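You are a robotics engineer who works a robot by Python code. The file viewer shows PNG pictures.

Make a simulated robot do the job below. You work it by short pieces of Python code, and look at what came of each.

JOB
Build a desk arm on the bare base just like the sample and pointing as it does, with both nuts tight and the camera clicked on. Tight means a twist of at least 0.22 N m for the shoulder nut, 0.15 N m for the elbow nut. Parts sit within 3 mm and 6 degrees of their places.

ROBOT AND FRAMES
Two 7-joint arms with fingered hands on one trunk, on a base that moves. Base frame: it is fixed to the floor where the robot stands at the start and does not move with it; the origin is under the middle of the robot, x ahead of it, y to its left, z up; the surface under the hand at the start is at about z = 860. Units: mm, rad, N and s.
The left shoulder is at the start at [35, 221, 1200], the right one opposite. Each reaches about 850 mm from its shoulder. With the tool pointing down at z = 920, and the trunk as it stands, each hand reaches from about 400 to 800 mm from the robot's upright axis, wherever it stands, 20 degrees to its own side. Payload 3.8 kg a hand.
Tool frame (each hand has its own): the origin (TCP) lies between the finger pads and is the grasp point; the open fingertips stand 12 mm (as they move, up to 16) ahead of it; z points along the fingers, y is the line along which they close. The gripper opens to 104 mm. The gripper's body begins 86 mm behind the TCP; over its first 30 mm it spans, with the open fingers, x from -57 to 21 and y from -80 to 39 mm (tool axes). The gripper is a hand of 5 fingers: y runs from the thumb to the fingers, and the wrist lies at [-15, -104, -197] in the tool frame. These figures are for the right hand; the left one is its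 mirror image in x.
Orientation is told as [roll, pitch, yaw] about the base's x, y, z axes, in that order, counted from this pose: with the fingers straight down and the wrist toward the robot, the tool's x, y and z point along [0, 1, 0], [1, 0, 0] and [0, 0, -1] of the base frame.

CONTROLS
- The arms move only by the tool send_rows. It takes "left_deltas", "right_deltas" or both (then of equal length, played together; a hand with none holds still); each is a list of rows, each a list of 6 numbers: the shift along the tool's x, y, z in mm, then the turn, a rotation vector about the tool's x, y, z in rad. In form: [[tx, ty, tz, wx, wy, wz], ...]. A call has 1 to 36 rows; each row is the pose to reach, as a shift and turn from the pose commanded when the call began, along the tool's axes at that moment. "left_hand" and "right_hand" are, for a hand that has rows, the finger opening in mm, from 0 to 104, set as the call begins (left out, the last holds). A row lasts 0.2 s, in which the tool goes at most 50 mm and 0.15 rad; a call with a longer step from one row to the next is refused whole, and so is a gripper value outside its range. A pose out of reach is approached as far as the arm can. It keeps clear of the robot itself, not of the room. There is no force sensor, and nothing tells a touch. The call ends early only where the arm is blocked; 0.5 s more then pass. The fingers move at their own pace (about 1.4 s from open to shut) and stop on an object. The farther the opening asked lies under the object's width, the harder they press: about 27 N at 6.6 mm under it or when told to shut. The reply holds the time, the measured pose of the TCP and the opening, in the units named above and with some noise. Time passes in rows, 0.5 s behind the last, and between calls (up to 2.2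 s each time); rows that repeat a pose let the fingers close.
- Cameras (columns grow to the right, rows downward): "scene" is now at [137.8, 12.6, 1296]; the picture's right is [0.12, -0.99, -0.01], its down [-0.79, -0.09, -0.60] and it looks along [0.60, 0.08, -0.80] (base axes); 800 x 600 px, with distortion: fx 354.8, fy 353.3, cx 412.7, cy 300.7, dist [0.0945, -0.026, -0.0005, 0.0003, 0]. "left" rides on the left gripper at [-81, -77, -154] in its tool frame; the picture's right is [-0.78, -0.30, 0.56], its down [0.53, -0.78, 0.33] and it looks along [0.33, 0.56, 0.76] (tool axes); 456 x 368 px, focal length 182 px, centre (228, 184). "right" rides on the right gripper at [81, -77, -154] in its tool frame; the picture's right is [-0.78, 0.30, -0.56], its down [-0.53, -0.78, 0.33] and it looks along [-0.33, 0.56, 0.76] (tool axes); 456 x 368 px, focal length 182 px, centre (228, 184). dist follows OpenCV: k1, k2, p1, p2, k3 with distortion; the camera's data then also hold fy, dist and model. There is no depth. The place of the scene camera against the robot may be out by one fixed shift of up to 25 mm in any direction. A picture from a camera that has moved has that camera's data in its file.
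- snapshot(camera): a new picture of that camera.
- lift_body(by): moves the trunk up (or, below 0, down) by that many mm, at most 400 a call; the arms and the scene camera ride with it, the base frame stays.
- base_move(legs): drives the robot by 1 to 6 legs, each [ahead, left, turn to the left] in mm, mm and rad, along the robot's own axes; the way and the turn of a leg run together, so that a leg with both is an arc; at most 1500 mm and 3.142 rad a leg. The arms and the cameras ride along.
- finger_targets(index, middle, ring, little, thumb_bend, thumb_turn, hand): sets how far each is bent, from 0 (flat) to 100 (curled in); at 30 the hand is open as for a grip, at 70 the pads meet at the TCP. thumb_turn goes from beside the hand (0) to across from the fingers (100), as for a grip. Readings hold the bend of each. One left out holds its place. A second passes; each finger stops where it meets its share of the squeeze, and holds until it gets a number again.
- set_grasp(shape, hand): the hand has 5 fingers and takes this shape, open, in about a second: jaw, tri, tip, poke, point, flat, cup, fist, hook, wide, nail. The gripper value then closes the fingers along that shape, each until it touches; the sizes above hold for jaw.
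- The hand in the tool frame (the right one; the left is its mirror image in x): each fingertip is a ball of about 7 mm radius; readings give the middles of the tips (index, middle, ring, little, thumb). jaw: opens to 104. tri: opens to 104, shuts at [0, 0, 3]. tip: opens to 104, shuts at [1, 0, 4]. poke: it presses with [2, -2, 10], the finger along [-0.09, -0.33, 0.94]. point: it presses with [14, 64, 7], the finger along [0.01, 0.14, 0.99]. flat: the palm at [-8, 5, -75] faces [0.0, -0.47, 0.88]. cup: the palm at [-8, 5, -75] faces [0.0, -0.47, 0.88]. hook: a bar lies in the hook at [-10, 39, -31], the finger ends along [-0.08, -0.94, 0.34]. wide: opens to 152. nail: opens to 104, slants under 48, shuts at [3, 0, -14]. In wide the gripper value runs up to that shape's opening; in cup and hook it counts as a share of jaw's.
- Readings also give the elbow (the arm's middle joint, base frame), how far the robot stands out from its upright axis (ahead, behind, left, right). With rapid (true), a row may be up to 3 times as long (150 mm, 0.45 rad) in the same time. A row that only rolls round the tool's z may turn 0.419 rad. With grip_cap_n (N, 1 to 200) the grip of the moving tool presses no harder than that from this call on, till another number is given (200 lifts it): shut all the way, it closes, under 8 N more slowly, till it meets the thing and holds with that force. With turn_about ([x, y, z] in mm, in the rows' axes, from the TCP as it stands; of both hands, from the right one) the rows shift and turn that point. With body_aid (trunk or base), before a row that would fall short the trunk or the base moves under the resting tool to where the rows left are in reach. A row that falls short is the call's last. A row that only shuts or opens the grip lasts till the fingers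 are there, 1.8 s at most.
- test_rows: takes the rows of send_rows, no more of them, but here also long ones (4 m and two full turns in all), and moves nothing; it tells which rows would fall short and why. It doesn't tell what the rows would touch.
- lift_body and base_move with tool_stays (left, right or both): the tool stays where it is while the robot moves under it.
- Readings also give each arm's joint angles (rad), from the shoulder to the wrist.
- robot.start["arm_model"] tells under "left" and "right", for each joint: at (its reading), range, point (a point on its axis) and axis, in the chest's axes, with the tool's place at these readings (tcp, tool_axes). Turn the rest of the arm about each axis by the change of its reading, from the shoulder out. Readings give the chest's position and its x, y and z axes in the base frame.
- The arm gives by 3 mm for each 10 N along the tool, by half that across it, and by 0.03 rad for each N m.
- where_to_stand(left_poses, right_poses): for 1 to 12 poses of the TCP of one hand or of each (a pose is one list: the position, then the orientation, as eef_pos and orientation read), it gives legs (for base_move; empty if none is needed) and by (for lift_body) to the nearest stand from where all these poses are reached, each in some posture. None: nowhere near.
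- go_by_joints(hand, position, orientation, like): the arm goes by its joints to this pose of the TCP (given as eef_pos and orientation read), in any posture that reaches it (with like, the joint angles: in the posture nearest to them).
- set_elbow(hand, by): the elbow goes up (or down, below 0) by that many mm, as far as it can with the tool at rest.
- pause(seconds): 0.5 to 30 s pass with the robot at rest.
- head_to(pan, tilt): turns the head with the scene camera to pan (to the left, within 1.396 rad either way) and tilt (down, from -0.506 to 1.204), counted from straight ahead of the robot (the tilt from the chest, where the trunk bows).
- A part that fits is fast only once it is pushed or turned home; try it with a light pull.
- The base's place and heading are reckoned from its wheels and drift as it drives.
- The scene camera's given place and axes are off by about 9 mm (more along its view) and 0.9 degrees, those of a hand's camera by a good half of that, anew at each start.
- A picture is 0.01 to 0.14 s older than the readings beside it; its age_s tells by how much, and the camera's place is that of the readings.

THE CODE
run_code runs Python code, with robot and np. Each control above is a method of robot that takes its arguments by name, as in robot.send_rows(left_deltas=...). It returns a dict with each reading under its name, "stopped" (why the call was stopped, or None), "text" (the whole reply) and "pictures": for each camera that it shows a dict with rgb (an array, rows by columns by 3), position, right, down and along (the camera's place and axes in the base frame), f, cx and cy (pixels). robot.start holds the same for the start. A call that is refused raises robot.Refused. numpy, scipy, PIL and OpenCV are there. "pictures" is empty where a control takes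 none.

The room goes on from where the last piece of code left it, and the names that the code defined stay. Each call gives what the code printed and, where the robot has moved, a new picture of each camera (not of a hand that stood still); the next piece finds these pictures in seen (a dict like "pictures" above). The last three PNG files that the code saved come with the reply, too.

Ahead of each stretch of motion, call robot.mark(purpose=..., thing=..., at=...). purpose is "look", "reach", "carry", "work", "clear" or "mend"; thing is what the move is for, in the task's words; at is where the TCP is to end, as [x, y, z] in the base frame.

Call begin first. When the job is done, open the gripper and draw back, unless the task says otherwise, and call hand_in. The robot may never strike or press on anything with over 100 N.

Request:
begin()

```text
The code runs in /workdir/runs/start0.
time_s: 0.0
left_eef_pos: [441.1, 352.3, 1130.7]
left_orientation: [0.0, 0.0, 0.002]
left_gripper_width: 104.0
left_shape: jaw
left_bend: [30.0, 30.0, 30.0, 30.0, 30.0, 97.0]
left_fingertips: [[-6.0, 58.4, 2.7], [10.7, 59.3, 4.0], [27.7, 60.5, -0.2], [42.5, 57.5, -18.9], [-0.4, -58.5, 1.8]]
left_joint angles: [0.635, 1.002, 0.115, 2.112, 1.072, -1.848, 0.407]
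left_elbow: [142.2, 470.5, 1084.1]
right_eef_pos: [545.2, -69.1, 1197.5]
right_orientation: [0.001, 0.002, 0.001]
right_gripper_width: 103.6
right_shape: jaw
right_bend: [30.0, 30.0, 30.0, 30.0, 30.0, 97.0]
right_fingertips: [[6.0, 58.5, 2.9], [-10.4, 58.4, 3.5], [-27.8, 59.1, -0.3], [-42.9, 56.7, -19.5], [0.4, -58.4, 1.8]]
right_joint angles: [1.745, 0.499, -1.112, 1.627, -2.053, 1.745, -2.173]
right_elbow: [301.0, -335.4, 1237.7]
trunk travel left (down, up): [-275.0, 181.0]
robot x, y, heading: [-0.8, -1.0, -0.001]
stands out: [621.0, 316.0, 547.0, 414.0]
chest position: [-5.4, 0.7, 1204.1]
chest axes: [[0.9961, 0.0, -0.088], [0.0, 1.0, -0.0001], [0.088, 0.0001, 0.9961]]
head pan, tilt: [0.12, 0.838]
at 0 s; pictures: scene, right, left
```

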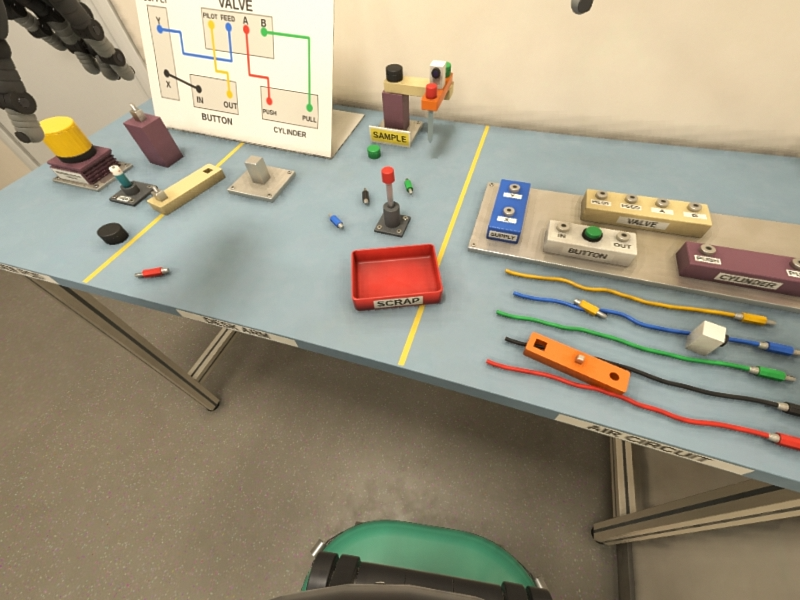

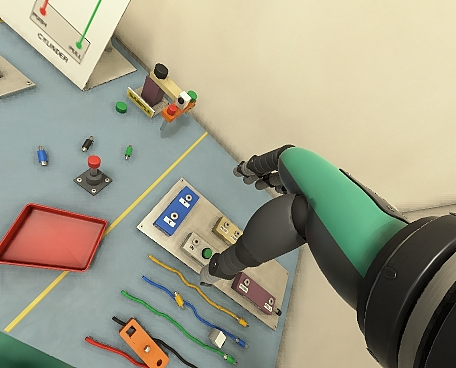

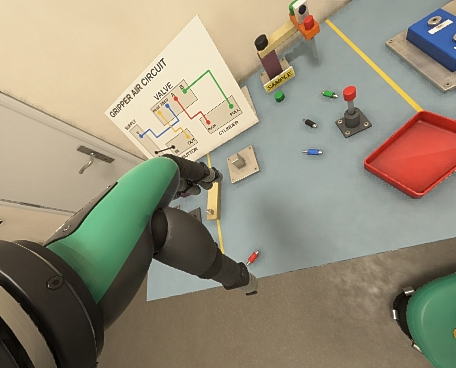

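```python
import os, json
from PIL import Image
import cv2
print(os.getcwd(), os.listdir('.'))
print(robot.start.keys())
P=robot.start['pictures']
for k,v in P.items():
    print(k,{a:(b if a!='rgb' else b.shape) for a,b in v.items()})
print(robot.start['arm_model'])
def crop(img,x0,y0,x1,y1,s,name):
    im=Image.fromarray(img[y0:y1,x0:x1]).resize((int((x1-x0)*s),int((y1-y0)*s)),Image.BICUBIC)
    im.save(name)
sc=P['scene']['rgb']
crop(sc,340,40,480,180,7,'a.png')
crop(sc,30,90,310,290,4,'b.png')
crop(sc,480,280,800,440,4,'c.png')
```

```text
/workdir/runs/start0 ['now.json', '.link', '.new', '.mark', '.shown', 'printed.txt', 'pics']
dict_keys(['stopped', 'text', 'time_s', 'left_eef_pos', 'left_orientation', 'left_gripper_width', 'left_shape', 'left_bend', 'left_fingertips', 'left_joint angles', 'left_elbow', 'right_eef_pos', 'right_orientation', 'right_gripper_width', 'right_shape', 'right_bend', 'right_fingertips', 'right_joint angles', 'right_elbow', 'trunk travel left (down, up)', 'robot x, y, heading', 'stands out', 'chest position', 'chest axes', 'head pan, tilt', 'pictures', 'arm_model'])
scene {'position': array([ 137.8,   12.6, 1296. ]), 'right': array([ 0.1197, -0.9927, -0.0105]), 'down': array([-0.7936, -0.0894, -0.6018]), 'along': array([ 0.5965,  0.0804, -0.7986]), 'f': 354.8, 'cx': 412.7, 'cy': 300.7, 'fy': 353.3, 'dist': array([ 0.0945, -0.026 , -0.0005,  0.0003,  0.    ]), 'model': 'radial', 'age_s': 0.053, 'rgb': (600, 800, 3)}
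right {'position': array([ 468.1,   12.4, 1351.1]), 'right': array([ 0.2955, -0.7761,  0.5571]), 'down': array([-0.7768, -0.5346, -0.3327]), 'along': array([ 0.5561, -0.3344, -0.7609]), 'f': 182.2, 'cx': 228.0, 'cy': 184.0, 'age_s': 0.039, 'rgb': (368, 456, 3)}
left {'position': array([ 364.2,  271.2, 1283. ]), 'right': array([-0.2953, -0.7763, -0.557 ]), 'down': array([-0.7764,  0.5347, -0.3335]), 'along': array([ 0.5568,  0.334 , -0.7606]), 'f': 182.2, 'cx': 228.0, 'cy': 184.0, 'age_s': 0.033, 'rgb': (368, 456, 3)}
{'left': {'at': [0.63443, 1.00217, 0.11589, 2.11115, 1.07181, -1.849, 0.40649], 'range': [[-1.15192, 2.96706], [-0.40143, 2.56563], [-2.56563, 2.56563], [0.03491, 2.51327], [-2.86234, 2.86234], [-2.00713, 2.00713], [-3.00197, 3.00197]], 'point': [[39.7, 152.0, 0.3], [39.7, 221.0, 0.3], [67.7, 294.8, -37.7], [154.9, 468.9, -106.6], [223.8, 451.3, -24.0], [329.1, 366.6, 153.4], [365.9, 366.6, 112.6]], 'axis': [[0.0, -1.0, -0.0001], [0.8052, 0.0, 0.593], [-0.3193, -0.8427, 0.4335], [0.5895, -0.5348, -0.6054], [-0.472, 0.3802, -0.7954], [-0.2935, -0.9185, -0.2649], [-0.6698, -0.0001, 0.7426]], 'slides': [False, False, False, False, False, False, False], 'tcp': [450.5, 351.6, -33.8], 'tool_axes': [[-0.0001, 1.0, 0.0001], [0.9961, 0.0001, 0.088], [0.088, 0.0001, -0.9961]]}, 'right': {'at': [1.74498, 0.49986, -1.11177, 1.62595, -2.05303, 1.74463, -2.17241], 'range': [[-1.15192, 2.96706], [-0.40143, 2.56563], [-2.56563, 2.56563], [0.03491, 2.51327], [-2.86234, 2.86234], [-2.00713, 2.00713], [-3.00197, 3.00197]], 'point': [[39.7, -152.2, 0.2], [39.7, -221.2, 0.2], [115.4, -263.2, 13.6], [302.3, -337.9, 59.8], [359.7, -265.6, 117.8], [426.2, -84.5, 229.7], [463.0, -84.5, 188.9]], 'axis': [[0.0, -1.0, -0.0001], [0.1736, 0.0001, -0.9848], [0.8643, -0.4793, 0.1523], [-0.3647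, -0.3889, 0.846], [0.2981, 0.812, 0.5018], [-0.6123, 0.566, -0.552], [0.6697, 0.0001, -0.7426]], 'slides': [False, False, False, False, False, False, False], 'tcp': [547.6, -69.4, 42.4], 'tool_axes': [[0.0, 1.0, 0.0001], [0.9961, 0.0, 0.0879], [0.0879, 0.0001, -0.9961]]}}
at 0 s; pictures: a.png, b.png, c.png
```

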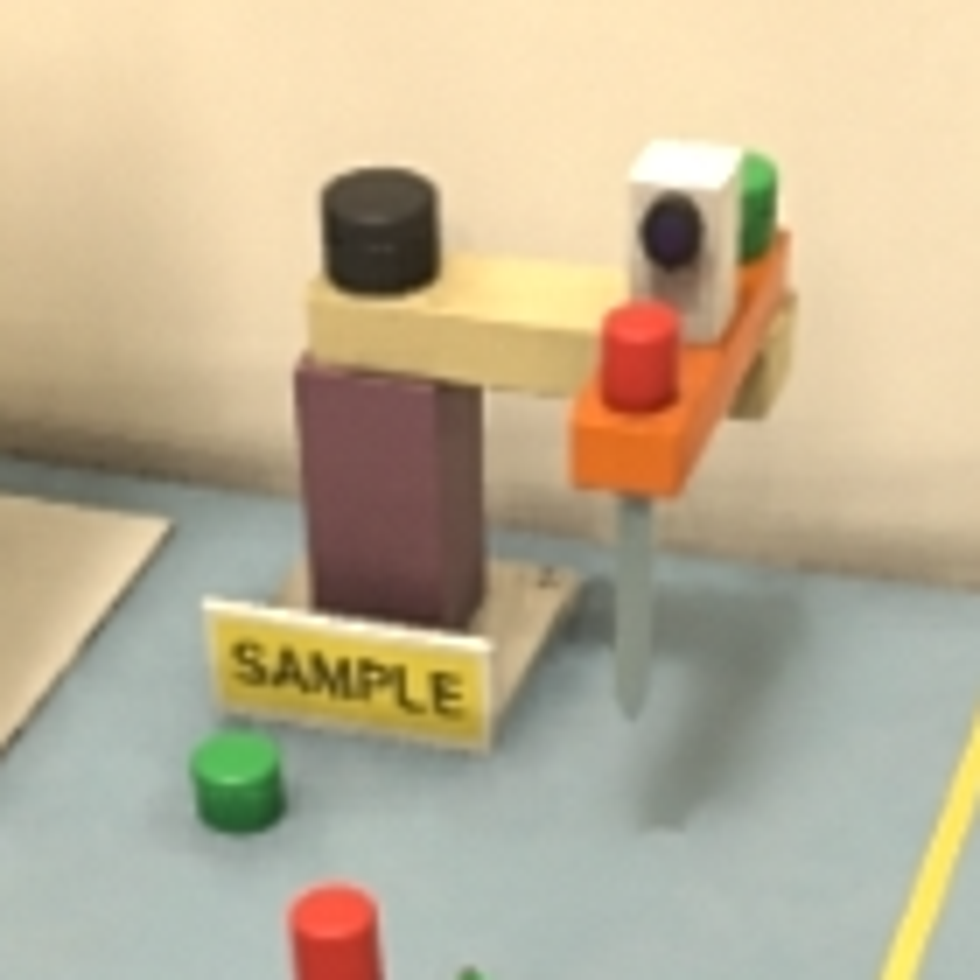

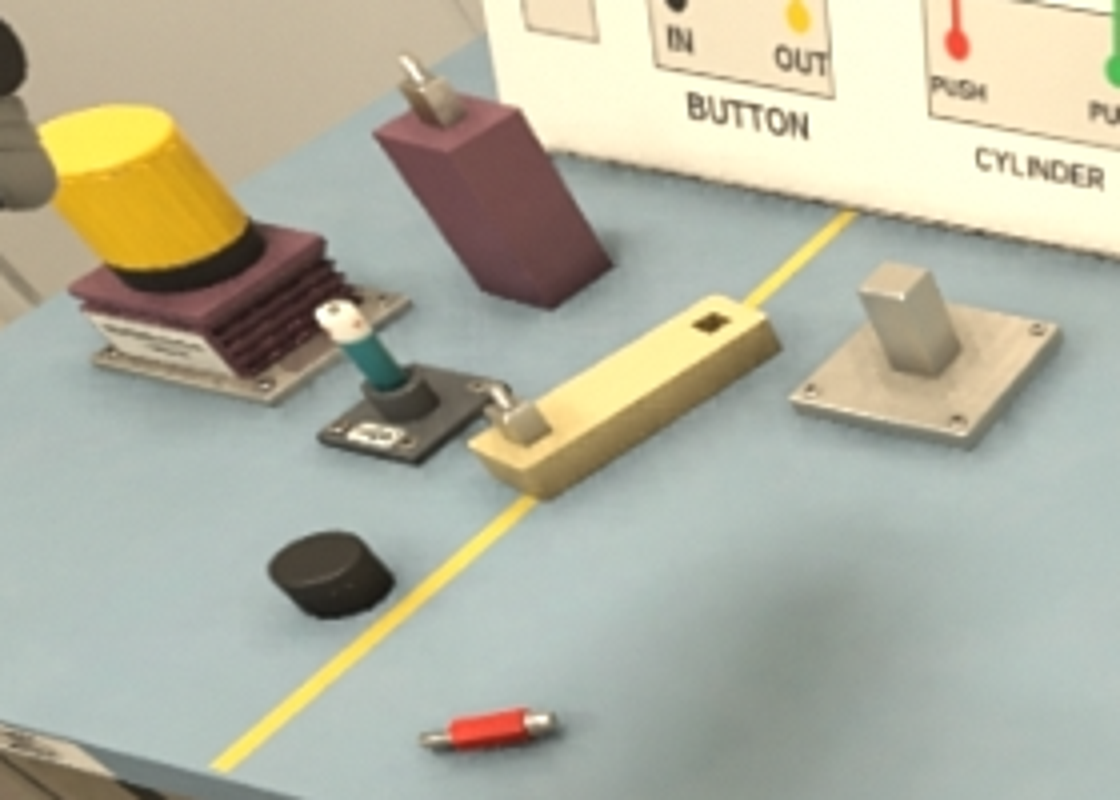

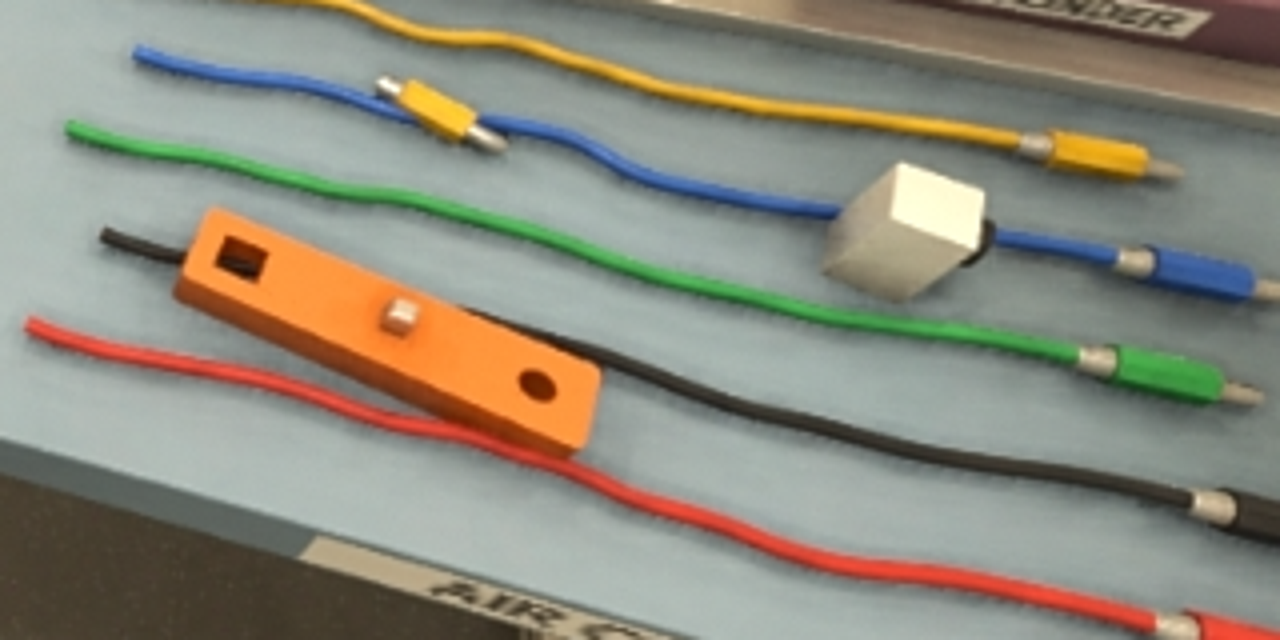

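```python
from scipy.spatial.transform import Rotation as Rot
np.set_printoptions(precision=2,suppress=True,linewidth=160)
def camR(c): return np.stack([c['right'],c['down'],c['along']],1).astype(float)
def camK(c): return np.array([[c['f'],0,c['cx']],[0,c.get('fy',c['f']),c['cy']],[0,0,1.]])
def ray(c,uv):
    uv=np.array(uv,float).reshape(-1,1,2)
    d=np.array(c.get('dist',np.zeros(5)),float)
    n=cv2.undistortPointsIter(uv,camK(c),d,None,None,(cv2.TERM_CRITERIA_COUNT|cv2.TERM_CRITERIA_EPS,50,1e-9)).reshape(-1,2)
    v=np.c_[n,np.ones(len(n))]@camR(c).T
    return v/np.linalg.norm(v,axis=1,keepdims=True)
def onz(c,uv,z):
    v=ray(c,uv); p=np.array(c['position'],float)
    t=(np.asarray(z)-p[2])/v[:,2]
    return np.squeeze(p+v*t[:,None])
def proj(c,X):
    X=np.array(X,float).reshape(-1,3)
    Y=(X-np.array(c['position']))@camR(c)
    x=Y[:,0]/Y[:,2]; y=Y[:,1]/Y[:,2]
    k1,k2,p1,p2,k3=c.get('dist',np.zeros(5))
    r2=x*x+y*y; f=1+k1*r2+k2*r2**2+k3*r2**3
    xd=x*f+2*p1*x*y+p2*(r2+2*x*x); yd=y*f+p1*(r2+2*y*y)+2*p2*x*y
    return np.squeeze(np.c_[c['f']*xd+c['cx'],c.get('fy',c['f'])*yd+c['cy']])
def tri(obs):
    A=np.zeros((3,3));b=np.zeros(3)
    for c,uv in obs:
        v=ray(c,uv)[0]; M=np.eye(3)-np.outer(v,v); A+=M; b+=M@np.array(c['position'])
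    X=np.linalg.solve(A,b)
    return X,[proj(c,X)-np.array(uv) for c,uv in obs]
S0=P['scene'];L0=P['left'];R0=P['right']
for n,uv,z in [('base',(262,183),865),('col',(160,155),860),('tan hole',(207.5,170.5),878),('tan stud',(161,197),878),('black nut',(112,229),878),('green nut',(373.5,149),875),('probe stand',(392,223),862),('orange sq',(540,344),876),('orange rd',(614,376),876),('cam',(700,346),860),('sample',(396,131),862),
  ('edge1',(0,265),860),('edge2',(800,487),860),('line1a',(402,365),860),('line1b',(488,127),860),('line2a',(85,282),860),('line2b',(242,144),860)]:
    print(n,onz(S0,uv,z))
crop(L0['rgb'],180,0,400,200,5,'a.png')
crop(R0['rgb'],60,40,230,210,6,'b.png')
crop(sc,310,140,450,260,7,'c.png')
```

```text
base [717.31 387.86 865.  ]
col [787.67 633.43 860.  ]
tan hole [723.92 493.69 878.  ]
tan stud [633.59 536.92 878.  ]
black nut [542.53 568.87 878.  ]
green nut [849.14 187.64 875.  ]
probe stand [634.91 115.26 862.  ]
orange sq [ 398.3  -122.75  876.  ]
orange rd [ 362.96 -206.65  876.  ]
cam [ 430.77 -332.6   860.  ]
sample [950.81 154.5  862.  ]
edge1 [460.54 706.54 860.  ]
edge2 [ 267.74 -369.8   860.  ]
line1a [353.46  57.78 860.  ]
line1b [991.02 -57.46 860.  ]
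line2a [442.81 559.54 860.  ]
line2b [854.99 485.38 860.  ]
at 0 s; pictures: a.png, b.png, c.png
```

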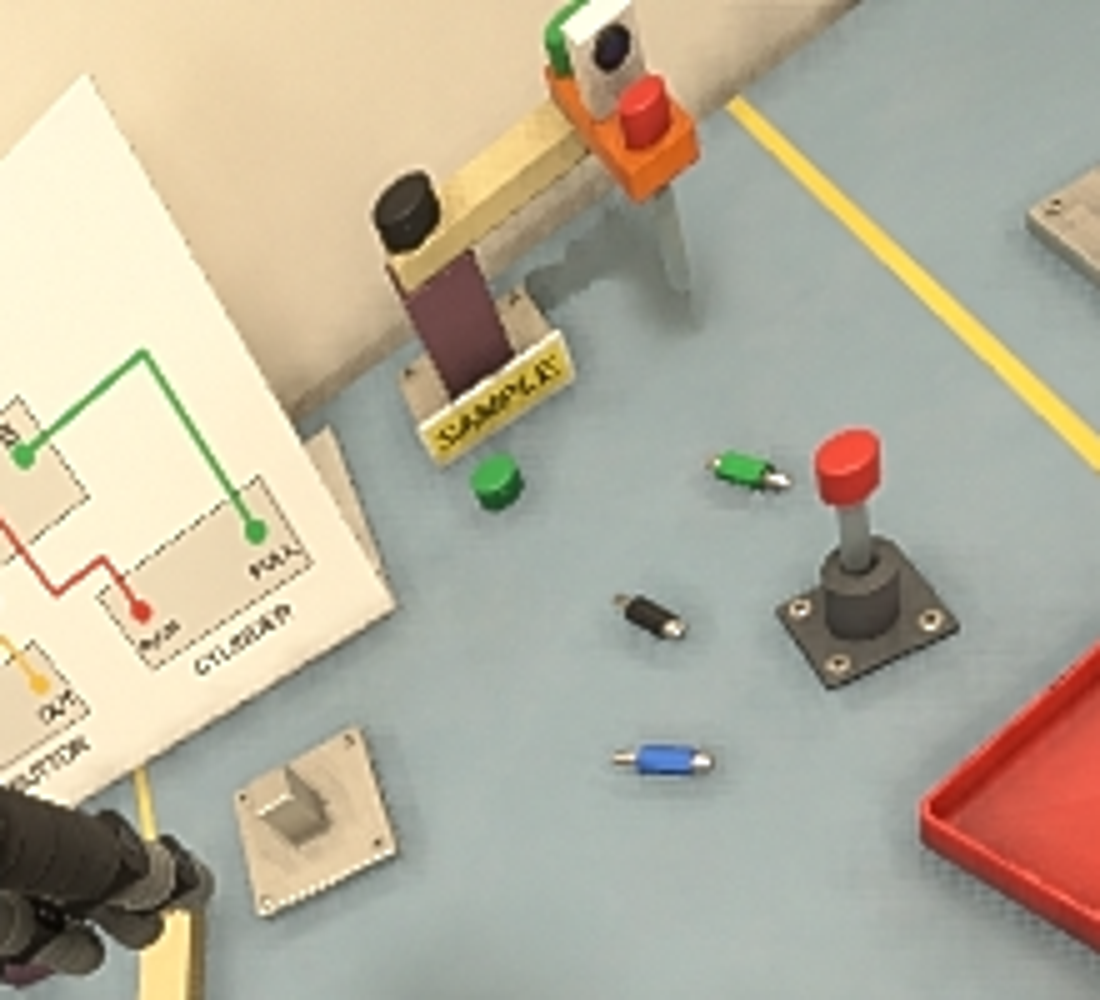

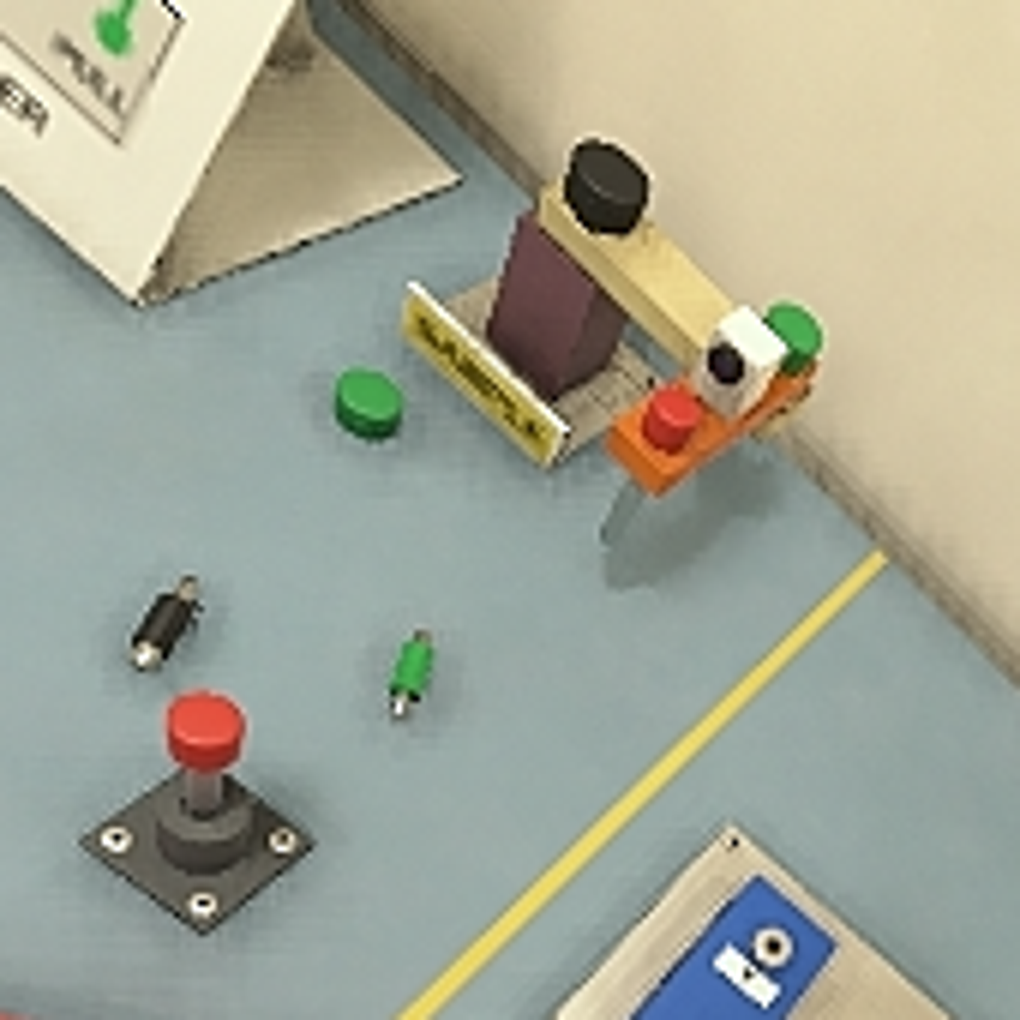

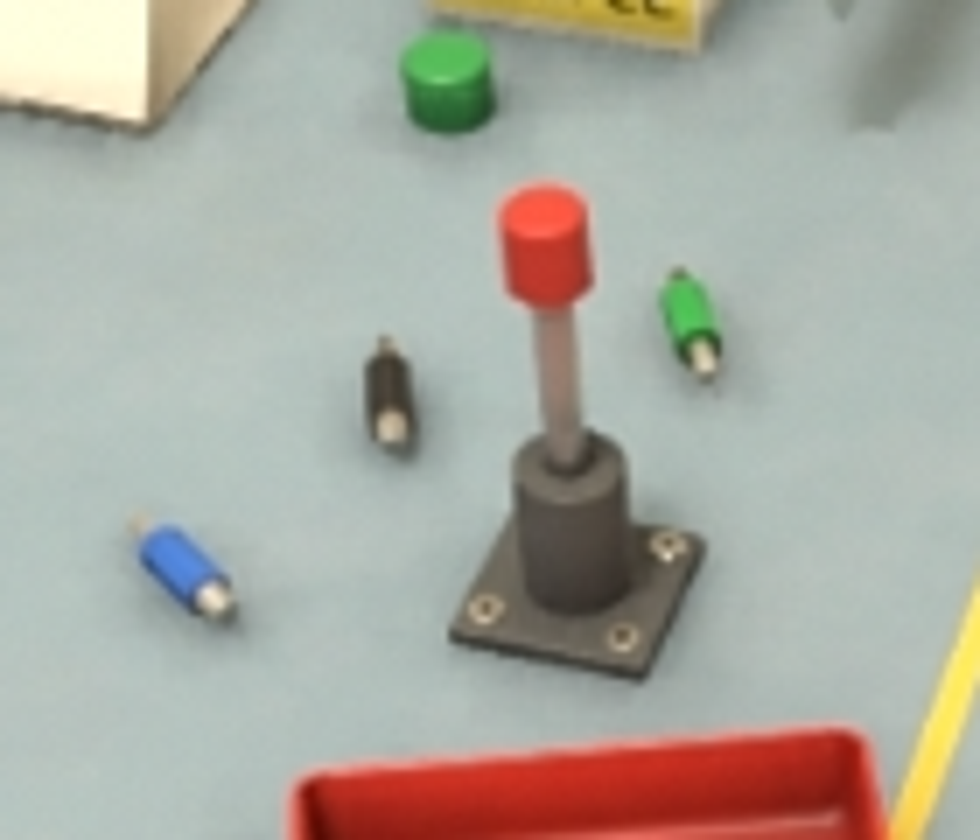

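```python
import time, multiprocessing
print(multiprocessing.cpu_count(), cv2.__version__)
print([m for m in dir(robot) if not m.startswith('_')])
t=time.time()
r=robot.snapshot(camera='scene')
print(time.time()-t)
print(r['text'])
print({k:v for k,v in r['pictures']['scene'].items() if k!='rgb'})
print(os.listdir('pics'))
rs=[robot.snapshot(camera='scene') for i in range(5)]
for r in rs: print(r.get('left_eef_pos'),r.get('left_orientation'),r['pictures']['scene']['position'],r['pictures']['scene']['along'].round(4).tolist(), r.get('robot x, y, heading'))
st=np.stack([r['pictures']['scene']['rgb'] for r in rs]).astype(float)
print(st.std(0).mean())
```

```text
2 4.12.0
['Refused', 'start']
1.8331794738769531
taken
{'position': array([ 137.8,   12.6, 1296. ]), 'right': array([ 0.12, -0.99, -0.01]), 'down': array([-0.79, -0.09, -0.6 ]), 'along': array([ 0.6 ,  0.08, -0.8 ]), 'f': 354.8, 'cx': 412.7, 'cy': 300.7, 'fy': 353.3, 'dist': array([ 0.09, -0.03, -0.  ,  0.  ,  0.  ]), 'model': 'radial', 'age_s': 0.053}
['001_scene.png', '001_right.png', '000_scene.png', '000_left.json', '001_right.json', '000_left.png', '002_scene.png', '000_scene.json', '000_right.png', '001_left.png', '001_left.json', '002_scene.json', '001_scene.json', '000_right.json']
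None None [ 137.8   12.6 1296. ] [0.5965, 0.0804, -0.7986] None
None None [ 137.8   12.6 1296. ] [0.5965, 0.0804, -0.7986] None
None None [ 137.8   12.6 1296. ] [0.5965, 0.0804, -0.7986] None
None None [ 137.8   12.6 1296. ] [0.5965, 0.0804, -0.7986] None
None None [ 137.8   12.6 1296. ] [0.5965, 0.0804, -0.7986] None
0.6746925319453643
at 0 s; pictures: none, as the robot has not moved
```

```python
from scipy.optimize import least_squares
AM=robot.start['arm_model']
RD=np.array([[0,1,0],[1,0,0],[0,0,-1.]]).T   # columns: tool x,y,z in base for zero orientation
def ori2R(o): return Rot.from_euler('xyz',o).as_matrix()@RD
def R2ori(R): return Rot.from_matrix(R@RD.T).as_euler('xyz')
def Rz(a): return Rot.from_euler('z',a).as_matrix()
def fk(hand,q,full=False):
    m=AM[hand]; R=np.eye(3); t=np.zeros(3); pts=[]
    for i in range(7):
        a=np.array(m['axis'][i]); a=a/np.linalg.norm(a); p=np.array(m['point'][i])
        pts.append(R@p+t)
        Ri=Rot.from_rotvec(a*(q[i]-m['at'][i])).as_matrix()
        t=R@(p-Ri@p)+t; R=R@Ri
    T=R@np.array(m['tcp'])+t; A=R@np.array(m['tool_axes']).T
    return (T,A,pts) if full else (T,A)
st0=robot.start
CH0=(np.array(st0['chest position']),np.array(st0['chest axes']).T)
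for h in ['left','right']:
    T,A=fk(h,st0[h+'_joint angles']); print(CH0[1]@T+CH0[0], R2ori(CH0[1]@A))
def ik(hand,pos,R,chest,q0,w=0.0):
    cp,cR=chest
    pl=cR.T@(np.array(pos)-cp); Rl=cR.T@R
    rg=np.array(AM[hand]['range']); lo=rg[:,0]+0.05; hi=rg[:,1]-0.05
    q0=np.clip(q0,lo+1e-3,hi-1e-3)
    def f(q):
        T,A=fk(hand,q)
        return np.r_[(T-pl),300*Rot.from_matrix(A@Rl.T).as_rotvec(),0.3*(q-q0)]
    s=least_squares(f,q0,bounds=(lo,hi),max_nfev=40)
    return s.x,np.linalg.norm(s.fun[:6])
def chest_at(x,y,h,dz=0):
    return (Rz(h)@(CH0[0]+[0,0,dz])+[x,y,0],Rz(h)@CH0[1])
TH=np.radians(-10.2)
U=np.array([np.cos(TH),np.sin(TH),0]);V=np.array([-np.sin(TH),np.cos(TH),0])
def uv(p): return np.array([np.dot(p[:2],U[:2]),np.dot(p[:2],V[:2])])
# robot base outline / legs
for n,px,z in [('basefront',(420,522),250),('basefront',(420,522),350),('legL',(215,408),0),('legR',(598,535),0),('legR2',(625,540),0)]:
    p=onz(S0,px,z); print(n,p,uv(p))
# triangulation with three cameras
def o(c,x0,y0,s,x,y): return (c,(x0+x/s-0.5,y0+y/s-0.5))
for n,obs in dict(
 green=[o(S0,310,140,7,447,57),o(L0,180,0,5,495,474),o(R0,60,40,6,368,395)],
 probe=[o(S0,310,140,7,543,210),o(L0,180,0,5,848,453),o(R0,60,40,6,205,716)],
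 sc1=[o(S0,310,140,7,485,608),o(L0,180,0,5,838,664),o(R0,60,40,6,116,838)],
 sc2=[o(S0,310,140,7,622,637),o(L0,180,0,5,931,620),o(R0,60,40,6,203,904)],
 blk=[o(S0,340,40,7,380,195),o(L0,180,0,5,404,198),o(R0,60,40,6,606,172)],
 red=[o(S0,340,40,7,643,320),o(L0,180,0,5,644,95),o(R0,60,40,6,675,405)],
 ).items():
    print(n,*tri(obs)); print('   LR',*tri(obs[1:]))
```

```text
[ 440.5   351.77 1130.88] [-0. -0. -0.]
[ 543.39  -68.14 1198.05] [-0.  0.  0.]
basefront [242.43  18.3  250.  ] [235.35  60.95]
basefront [232.43  17.76 350.  ] [225.61  58.64]
legL [535.86 801.3    0.  ] [385.49 883.53]
legR [ 306.89 -501.5     0.  ] [ 390.85 -439.23]
legR2 [ 306.02 -574.76    0.  ] [ 402.97 -511.48]
green [827.04 188.24 883.11] [array([-2.47,  3.48]), array([ 0.82, -2.51]), array([ 0.42, -0.95])]
   LR [832.96 191.89 871.65] [array([0.18, 0.11]), array([ 0.01, -0.24])]
probe [617.79 117.34 973.13] [array([-2.39,  4.33]), array([ 0.45, -4.51]), array([-0.13, -0.14])]
   LR [620.01 118.9  963.02] [array([-0.93, -0.39]), array([-0.12,  0.91])]
sc1 [601.02 137.01 874.58] [array([-2.5 ,  3.01]), array([ 0.81, -3.01]), array([ 0.16, -0.4 ])]
   LR [602.46 139.13 864.  ] [array([-0.3 , -0.14]), array([-0.05,  0.28])]
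sc2 [594.59 101.6  874.48] [array([-2.55,  2.98]), array([ 1.05, -3.03]), array([ 0.28, -0.46])]
   LR [595.77 103.13 864.42] [array([-0.18, -0.08]), array([-0.03,  0.15])]
blk [921.07 152.83 992.19] [array([-2.54,  4.67]), array([ 0.84, -2.82]), array([ 0.77, -1.38])]
   LR [927.18 155.73 983.61] [array([0.38, 0.27]), array([ 0.04, -0.51])]
red [ 817.59   69.5  1006.78] [array([-2.71,  5.22]), array([ 1.1 , -4.05]), array([ 0.64, -1.11])]
   LR [823.11  70.71 997.5 ] [array([0.15, 0.11]), array([ 0.02, -0.17])]
at 0 s; pictures: none, as the robot has not moved
```

```python
def fkJ(hand,q):
    m=AM[hand]; R=np.eye(3); t=np.zeros(3); ps=[];ax=[]
    for i in range(7):
        a=AX[hand][i]; p=PT[hand][i]
        ps.append(R@p+t); ax.append(R@a)
        th=q[i]-m['at'][i]; K=SK[hand][i]
        Ri=np.eye(3)+np.sin(th)*K+(1-np.cos(th))*(K@K)
        t=R@(p-Ri@p)+t; R=R@Ri
    T=R@np.array(m['tcp'])+t; A=R@TA[hand]
    ps=np.array(ps);ax=np.array(ax)
    J=np.r_[np.cross(ax,T-ps).T,300*ax.T]
    return T,A,J,ps
AX={h:[np.array(a)/np.linalg.norm(a) for a in AM[h]['axis']] for h in AM}
PT={h:[np.array(a) for a in AM[h]['point']] for h in AM}
SK={h:[np.array([[0,-a[2],a[1]],[a[2],0,-a[0]],[-a[1],a[0],0]]) for a in AX[h]] for h in AM}
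TA={h:Rot.from_matrix(np.array(AM[h]['tool_axes']).T).as_matrix() for h in AM}
def ik(hand,pos,R,chest,q0,n=60,mid=0.05):
    cp,cR=chest
    pl=cR.T@(np.array(pos)-cp); Rl=cR.T@R
    rg=np.array(AM[hand]['range']); lo=rg[:,0]+0.05; hi=rg[:,1]-0.05
    q=np.clip(np.array(q0,float),lo,hi)
    for it in range(n):
        T,A,J,ps=fkJ(hand,q)
        e=np.r_[pl-T,300*cv2.Rodrigues(Rl@A.T)[0].ravel()]
        en=np.linalg.norm(e)
        if en<0.2 and it>3: break
        if en>120: e=e*120/en
        W=np.ones(7)
        for k in range(2):
            Jw=J*W; dq=W*(Jw.T@np.linalg.solve(Jw@Jw.T+np.eye(6)*200,e))
            bad=((q+dq<lo)|(q+dq>hi))
            if not bad.any(): break
            W[bad]=0.02
        q=np.clip(q+dq,lo,hi)
    return q,en
def margin(hand,q):
    rg=np.array(AM[hand]['range']); return np.minimum(q-rg[:,0],rg[:,1]-q)
def Ryaw(d): return ori2R([0,0,np.radians(d)])
def yawrange(hand,pos,chest,q0,y0):
    out=[]
    q,e=ik(hand,pos,Ryaw(y0),chest,q0)
    if e>1: return ('x',round(e))
    for sgn in (-1,1):
        qq=q.copy();y=y0
        while abs(y-y0)<200:
            q2,e=ik(hand,pos,Ryaw(y+sgn*10),chest,qq,n=25)
            if e>1: break
            y+=sgn*10;qq=q2
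        out.append(y)
    return out
QL=np.array(st0['left_joint angles']);QR=np.array(st0['right_joint angles'])
pts=dict(col=(785,630,950),B=(702,388,1000),tan=(665,510,872),bn=(535,560,872),org=(375,-160,872),gn=(833,192,868),cam=(425,-325,895),probe=(620,118,955),E=(684,290,1010),F=(640,298,1000))
for (u,v,hd) in [(0,400,-10.2),(60,400,-10.2),(60,300,-10.2)]:
    p=U*u+V*v; ch=chest_at(p[0],p[1],np.radians(hd))
    print('stand',u,v,hd)
    for n,pos in pts.items():
        print('  ',n,'L',yawrange('left',pos,ch,QL,-40),'R',yawrange('right',pos,ch,QL*np.array([1,1,-1,1,-1,-1,-1]),10),yawrange('right',pos,ch,QR,10))
```

```text
stand 0 400 -10.2
   col L [-60, 80] R ('x', 223) ('x', 219)
   B L [-110, 80] R [-40, 30] [-40, 30]
   tan L [-130, 130] R [10, 30] [10, 30]
   bn L [-220, 80] R [-10, 60] [-10, 60]
   org L ('x', 440) R ('x', 78) [-190, 100]
   gn L ('x', 82) R ('x', 57) ('x', 58)
   cam L ('x', 699) R [-50, 10] [-50, 10]
   probe L [-80, -10] R [-130, 20] [-130, 20]
   E L [-100, 60] R [-70, 30] [-70, 30]
   F L [-130, 80] R [-90, 30] [-90, 30]
stand 60 400 -10.2
   col L [-90, 110] R ('x', 119) ('x', 134)
   B L [-150, 110] R [-60, 40] [-60, 40]
   tan L [-210, 80] R [-10, 50] [-10, 50]
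   bn L [-240, 80] R [-10, 70] [-10, 70]
   org L ('x', 475) R ('x', 93) [-20, 100]
   gn L ('x', 35) R ('x', 11) ('x', 16)
   cam L ('x', 730) R ('x', 153) [-150, 30]
   probe L [-110, 10] R [-190, 20] [-190, 20]
   E L [-140, 80] R [-100, 30] [-100, 30]
   F L [-170, 110] R [-120, 40] [-120, 40]
stand 60 300 -10.2
   col L [-60, 100] R ('x', 223) ('x', 385)
   B L [-150, 130] R [-10, 40] [-10, 40]
   tan L [-190, 120] R ('x', 114) ('x', 283)
   bn L [-220, 100] R ('x', 156) ('x', 65)
   org L ('x', 231) R ('x', 40) [-190, 90]
   gn L ('x', 11) R ('x', 26) ('x', 23)
   cam L ('x', 538) R ('x', 107) [-30, 70]
   probe L [-140, 60] R [-160, 30] [-160, 30]
   E L [-150, 110] R [-60, 40] [-60, 40]
   F L [-210, 120] R [-70, 40] [-70, 40]
at 0 s; pictures: none, as the robot has not moved
```

```python
def corr(c,x,stand=None):
    # x: shift (camera axes, mm), turn (camera axes, rad); stand: dx,dy,dyaw
    R=Rot.from_matrix(camR(c)).as_matrix(); p=np.array(c['position'],float)+R@x[:3]; R=R@cv2.Rodrigues(np.array(x[3:6],float))[0]
    if stand is not None:
        Q=Rz(stand[2]); p=Q@p+np.array([stand[0],stand[1],0]); R=Q@R
    d=dict(c); d.update(position=p,right=R[:,0],down=R[:,1],along=R[:,2]); return d
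obsd=dict(
 green=[o(S0,310,140,7,447,57),o(L0,180,0,5,495,474),o(R0,60,40,6,368,395)],
 probe=[o(S0,310,140,7,543,210),o(L0,180,0,5,848,453),o(R0,60,40,6,205,716)],
 sc1=[o(S0,310,140,7,485,608),o(L0,180,0,5,838,664),o(R0,60,40,6,116,838)],
 sc2=[o(S0,310,140,7,622,637),o(L0,180,0,5,931,620),o(R0,60,40,6,203,904)],
 sc3=[o(S0,310,140,7,668,545),o(R0,60,40,6,282,839)],
 blk=[o(S0,340,40,7,380,195),o(L0,180,0,5,404,198),o(R0,60,40,6,606,172)],
 red=[o(S0,340,40,7,643,320),o(L0,180,0,5,644,95),o(R0,60,40,6,675,405)],
 b1=[o(S0,30,90,4,812,393),o(L0,180,0,5,265,903)],
 b2=[o(S0,30,90,4,957,420),o(L0,180,0,5,379,843)],
 b3=[o(S0,30,90,4,1037,329),o(L0,180,0,5,350,739)],
 line=[(S0,(488,126.5)),o(L0,180,0,5,733,99),o(R0,60,40,6,884,554)],
 sign=[(S0,(331,157)),o(L0,180,0,5,395,606),o(R0,60,40,6,138,305)],
 osq=[(S0,(540,344)),(R0,(131.5,330))],
 ord=[(S0,(614,375.5)),(R0,(159,361.5))],
 redh=[(S0,(487.5,361)),(R0,(85.5,338.5))],
 grnh=[(S0,(497,312)),(R0,(122,292))],
)
crop(R0['rgb'],70,240,260,368,6,'a.png')
def ba0():
    names=list(obsd); X0=np.array([tri(obsd[n])[0] for n in names])
    def f(x):
        cs={id(S0):corr(S0,x[:6]),id(L0):corr(L0,x[6:12]),id(R0):corr(R0,x[12:18])}
        X=x[18:].reshape(-1,3); r=[x[:3]/15,x[3:6]/0.012,x[6:9]/3,x[9:12]/0.007,x[12:15]/3,x[15:18]/0.007]
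        for n,p in zip(names,X):
            for c,u in obsd[n]: r.append((proj(cs[id(c)],p)-u)/0.4)
        r.append([(X[names.index('line')][2]-860)/2])
        return np.concatenate(r)
    s=least_squares(f,np.r_[np.zeros(18),X0.ravel()],loss='soft_l1')
    print(s.x[:18].reshape(3,6)*[1,1,1,57.3,57.3,57.3],np.sqrt(np.mean(s.fun**2)))
    for n,p in zip(names,s.x[18:].reshape(-1,3)): print(n,p,uv(p))
    return s.x[:18].reshape(3,6)
M0=ba0()
S0c=corr(S0,M0[0]);L0c=corr(L0,M0[1]);R0c=corr(R0,M0[2]); print(S0c['position'])
for n,px,z in [('edge1',(0,265),860),('edge2',(800,487),860),('signL',(168,128),860),('signR',(331,157),860),('col a',(167.5,166.5),860),('col b',(183,156),860),('col c',(150,162),860),('tan hole',(207.2,170.2),878),('black nut',(110,229.5),878),('pump',(99,190),860),('valve',(134,205),860),('cam',(706,355),860),('cam2',(685.5,347.5),860)]:
    p=onz(S0c,px,z);print(n,p,uv(p))
p=tri([(L0c,(197,15))]+[(L0c,(197,15))])[0] if False else None
```

```text
[[ 0.76 12.26  9.55  0.3  -0.49 -0.3 ]
 [-1.87 -3.72  0.59 -0.08  0.35  0.34]
 [-0.82  2.97 -1.21  0.41  0.12 -0.29]] 0.47954246933897404
green [825.52 189.96 878.75] [778.83 333.14]
probe [617.22 118.14 966.69] [586.55 225.57]
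sc1 [600.38 137.7  867.47] [566.51 241.84]
sc2 [593.89 102.03 867.54] [566.44 205.59]
sc3 [629.77  96.18 867.07] [602.78 206.19]
blk [917.17 154.82 989.56] [875.26 314.79]
red [ 816.19   71.36 1002.64] [790.66 214.77]
b1 [675.83 433.63 864.33] [588.36 546.46]
b2 [660.36 355.84 868.77] [586.91 467.16]
b3 [733.03 341.73 870.59] [660.93 466.14]
line [971.35 -47.37 859.8 ] [964.39 125.39]
sign [805.32 277.7  863.64] [743.42 415.92]
osq [ 388.3  -115.22  876.57] [402.56 -44.63]
ord [ 354.59 -195.32  877.82] [ 383.57 -129.44]
redh [358.98 -49.53 869.17] [362.07  14.82]
grnh [439.13 -63.59 868.25] [443.45  15.18]
[ 133.86   11.52 1280.98]
edge1 [444.56 693.33 860.  ] [314.75 761.1 ]
edge2 [ 264.46 -353.92  860.  ] [ 322.96 -301.5 ]
signL [870.54 666.39 860.  ] [738.77 810.01]
signR [811.41 280.01 860.  ] [749.   419.27]
col a [729.83 591.13 860.  ] [613.62 711.03]
col b [770.1  580.37 860.  ] [655.15 707.57]
col c [739.38 632.29 860.  ] [615.72 753.23]
tan hole [704.13 488.83 878.  ] [606.44 605.79]
black nut [523.57 561.09 878.  ] [415.94 644.94]
pump [639.29 670.57 860.  ] [510.44 773.19]
valve [607.35 585.19 860.  ] [494.12 683.5 ]
cam [ 409.02 -319.89  860.  ] [ 459.2 -242.4]
cam2 [ 417.19 -299.49  860.  ] [ 463.63 -220.88]
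at 0 s; pictures: a.png
```

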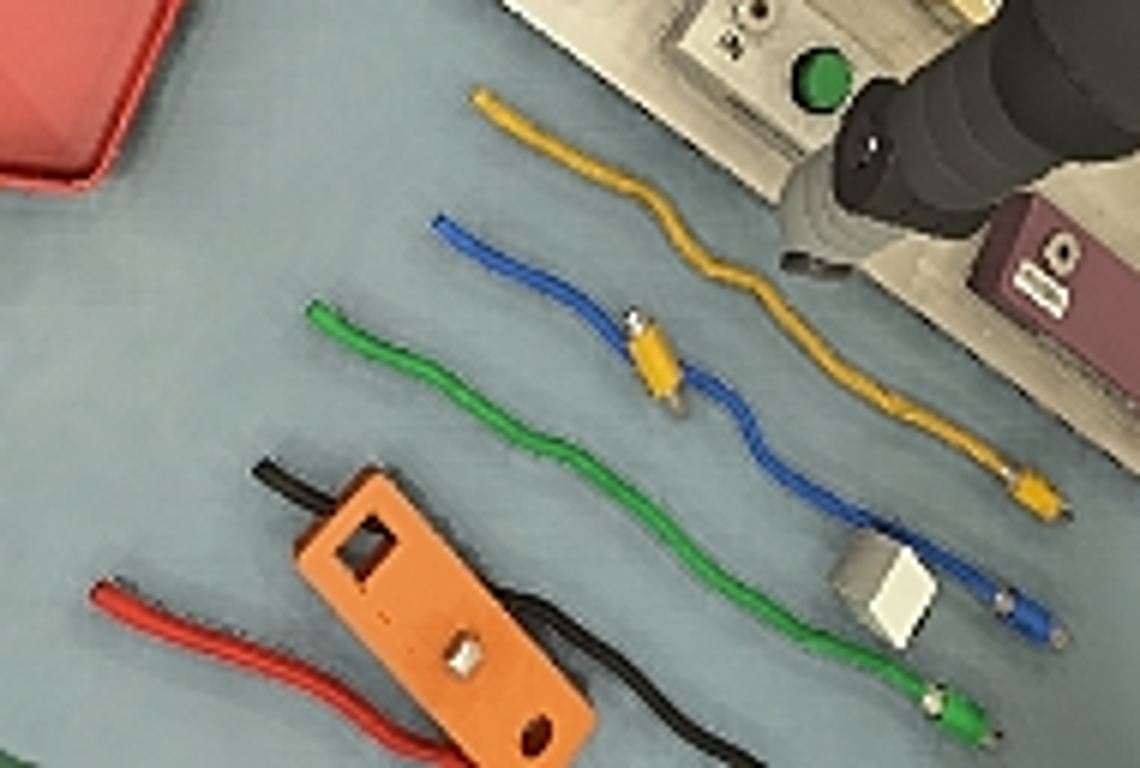

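```python
VIEWS=[]
def addview(c,cam,stand,r=None,tag=''):
    d=dict(c); d.update(cam=cam,stand=stand,tag=tag,r=None if r is None else {k:v for k,v in r.items() if k not in('pictures','text')}); VIEWS.append(d); return len(VIEWS)-1
S0=dict(S0); S0['rgb']=np.clip(st.mean(0)+0.5,0,255).astype(np.uint8)
addview(S0,'scene',0,st0,'start');addview(L0,'left',0,st0,'start');addview(R0,'right',0,st0,'start')
robot.mark(purpose='reach',thing='column',at=[663,675,1131])
r=robot.base_move(legs=[[127,421,-0.183]])
print(r['text'])
```

```text
time_s: 2.9
left_eef_pos: [668.3, 683.6, 1131.0]
left_orientation: [0.003, 0.0, -0.192]
left_gripper_width: 104.0
left_shape: jaw
left_bend: [30.0, 30.0, 30.0, 30.0, 30.0, 97.0]
left_fingertips: [[-6.0, 58.4, 2.7], [10.7, 59.3, 4.0], [27.7, 60.5, -0.2], [42.5, 57.5, -18.9], [-0.4, -58.5, 1.8]]
left_joint angles: [0.635, 1.002, 0.115, 2.11, 1.072, -1.85, 0.407]
left_elbow: [396.0, 857.6, 1085.5]
right_eef_pos: [688.7, 250.7, 1196.8]
right_orientation: [0.002, 0.001, -0.194]
right_gripper_width: 103.6
right_shape: jaw
right_bend: [30.0, 30.0, 30.0, 30.0, 30.0, 97.0]
right_fingertips: [[6.0, 58.5, 2.9], [-10.4, 58.4, 3.5], [-27.8, 59.1, -0.3], [-42.9, 56.7, -19.5], [0.4, -58.4, 1.8]]
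right_joint angles: [1.745, 0.499, -1.112, 1.625, -2.053, 1.745, -2.173]
right_elbow: [403.1, 33.7, 1235.2]
trunk travel left (down, up): [-275.0, 181.0]
robot x, y, heading: [170.4, 424.5, -0.189]
stands out: [620.0, 364.0, 545.0, 416.0]
chest position: [163.9, 423.7, 1202.8]
chest axes: [[0.9778, -0.1906, -0.0871], [0.1914, 0.9815, 0.0015], [0.0852, -0.0182, 0.9962]]
head pan, tilt: [0.12, 0.838]
at 3 s; pictures: scene, right, left
```

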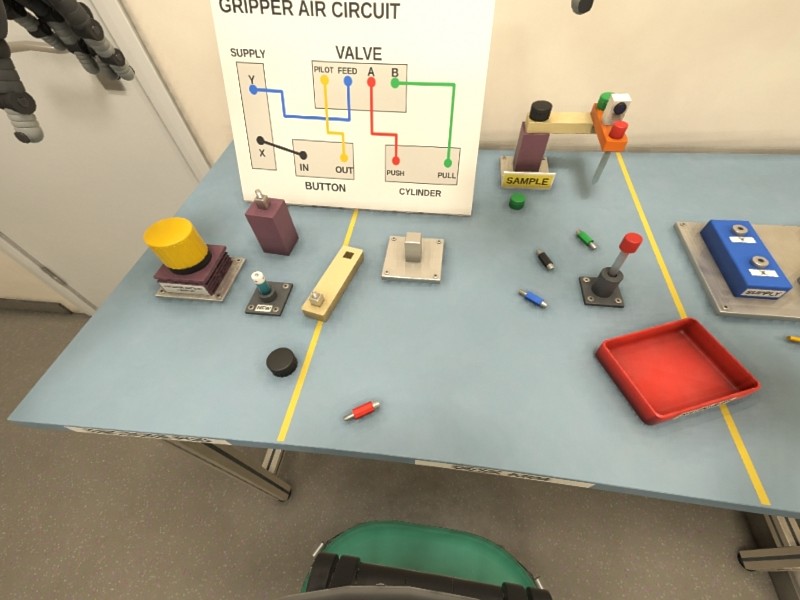

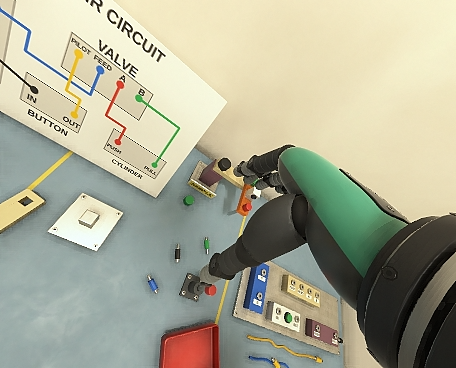

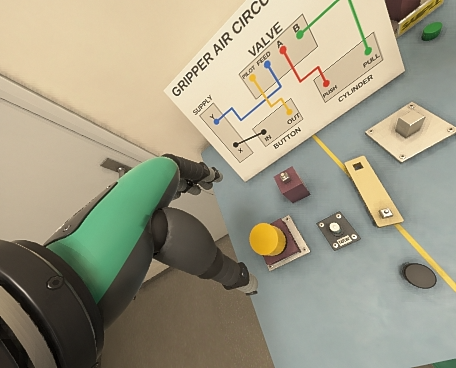

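```python
def snap(cam,n=4):
    rs=[robot.snapshot(camera=cam)['pictures'][cam] for i in range(n)]
    d=dict(rs[-1]); d['rgbf']=np.mean([x['rgb'].astype(np.float32) for x in rs],0); d['rgb']=np.clip(d['rgbf']+0.5,0,255).astype(np.uint8)
    d['allpos']=np.array([x['position'] for x in rs]); d['allal']=np.array([x['along'] for x in rs])
    return d
t=time.time()
S1=snap('scene');L1=snap('left');R1=snap('right')
print(time.time()-t)
print(L1['allpos'],L1['allal']*100,seen['left']['position'])
r1=r
for c,n in((S1,'scene'),(L1,'left'),(R1,'right')): print(addview(c,n,1,r,'stand1'))
crop(S1['rgb'],230,180,460,330,6,'a.png')
crop(L1['rgb'],260,90,456,300,6,'b.png')
crop(S1['rgb'],485,80,645,220,8,'c.png')
```

```text
6.327652931213379
[[ 576.1  618.6 1284. ]
 [ 576.1  618.6 1284. ]
 [ 576.1  618.6 1284. ]
 [ 576.1  618.6 1284. ]] [[ 60.87  22.11 -76.19]
 [ 60.87  22.11 -76.19]
 [ 60.87  22.11 -76.19]
 [ 60.87  22.11 -76.19]] [ 576.1  618.6 1284. ]
3
4
5
at 3 s; pictures: a.png, b.png, c.png
```

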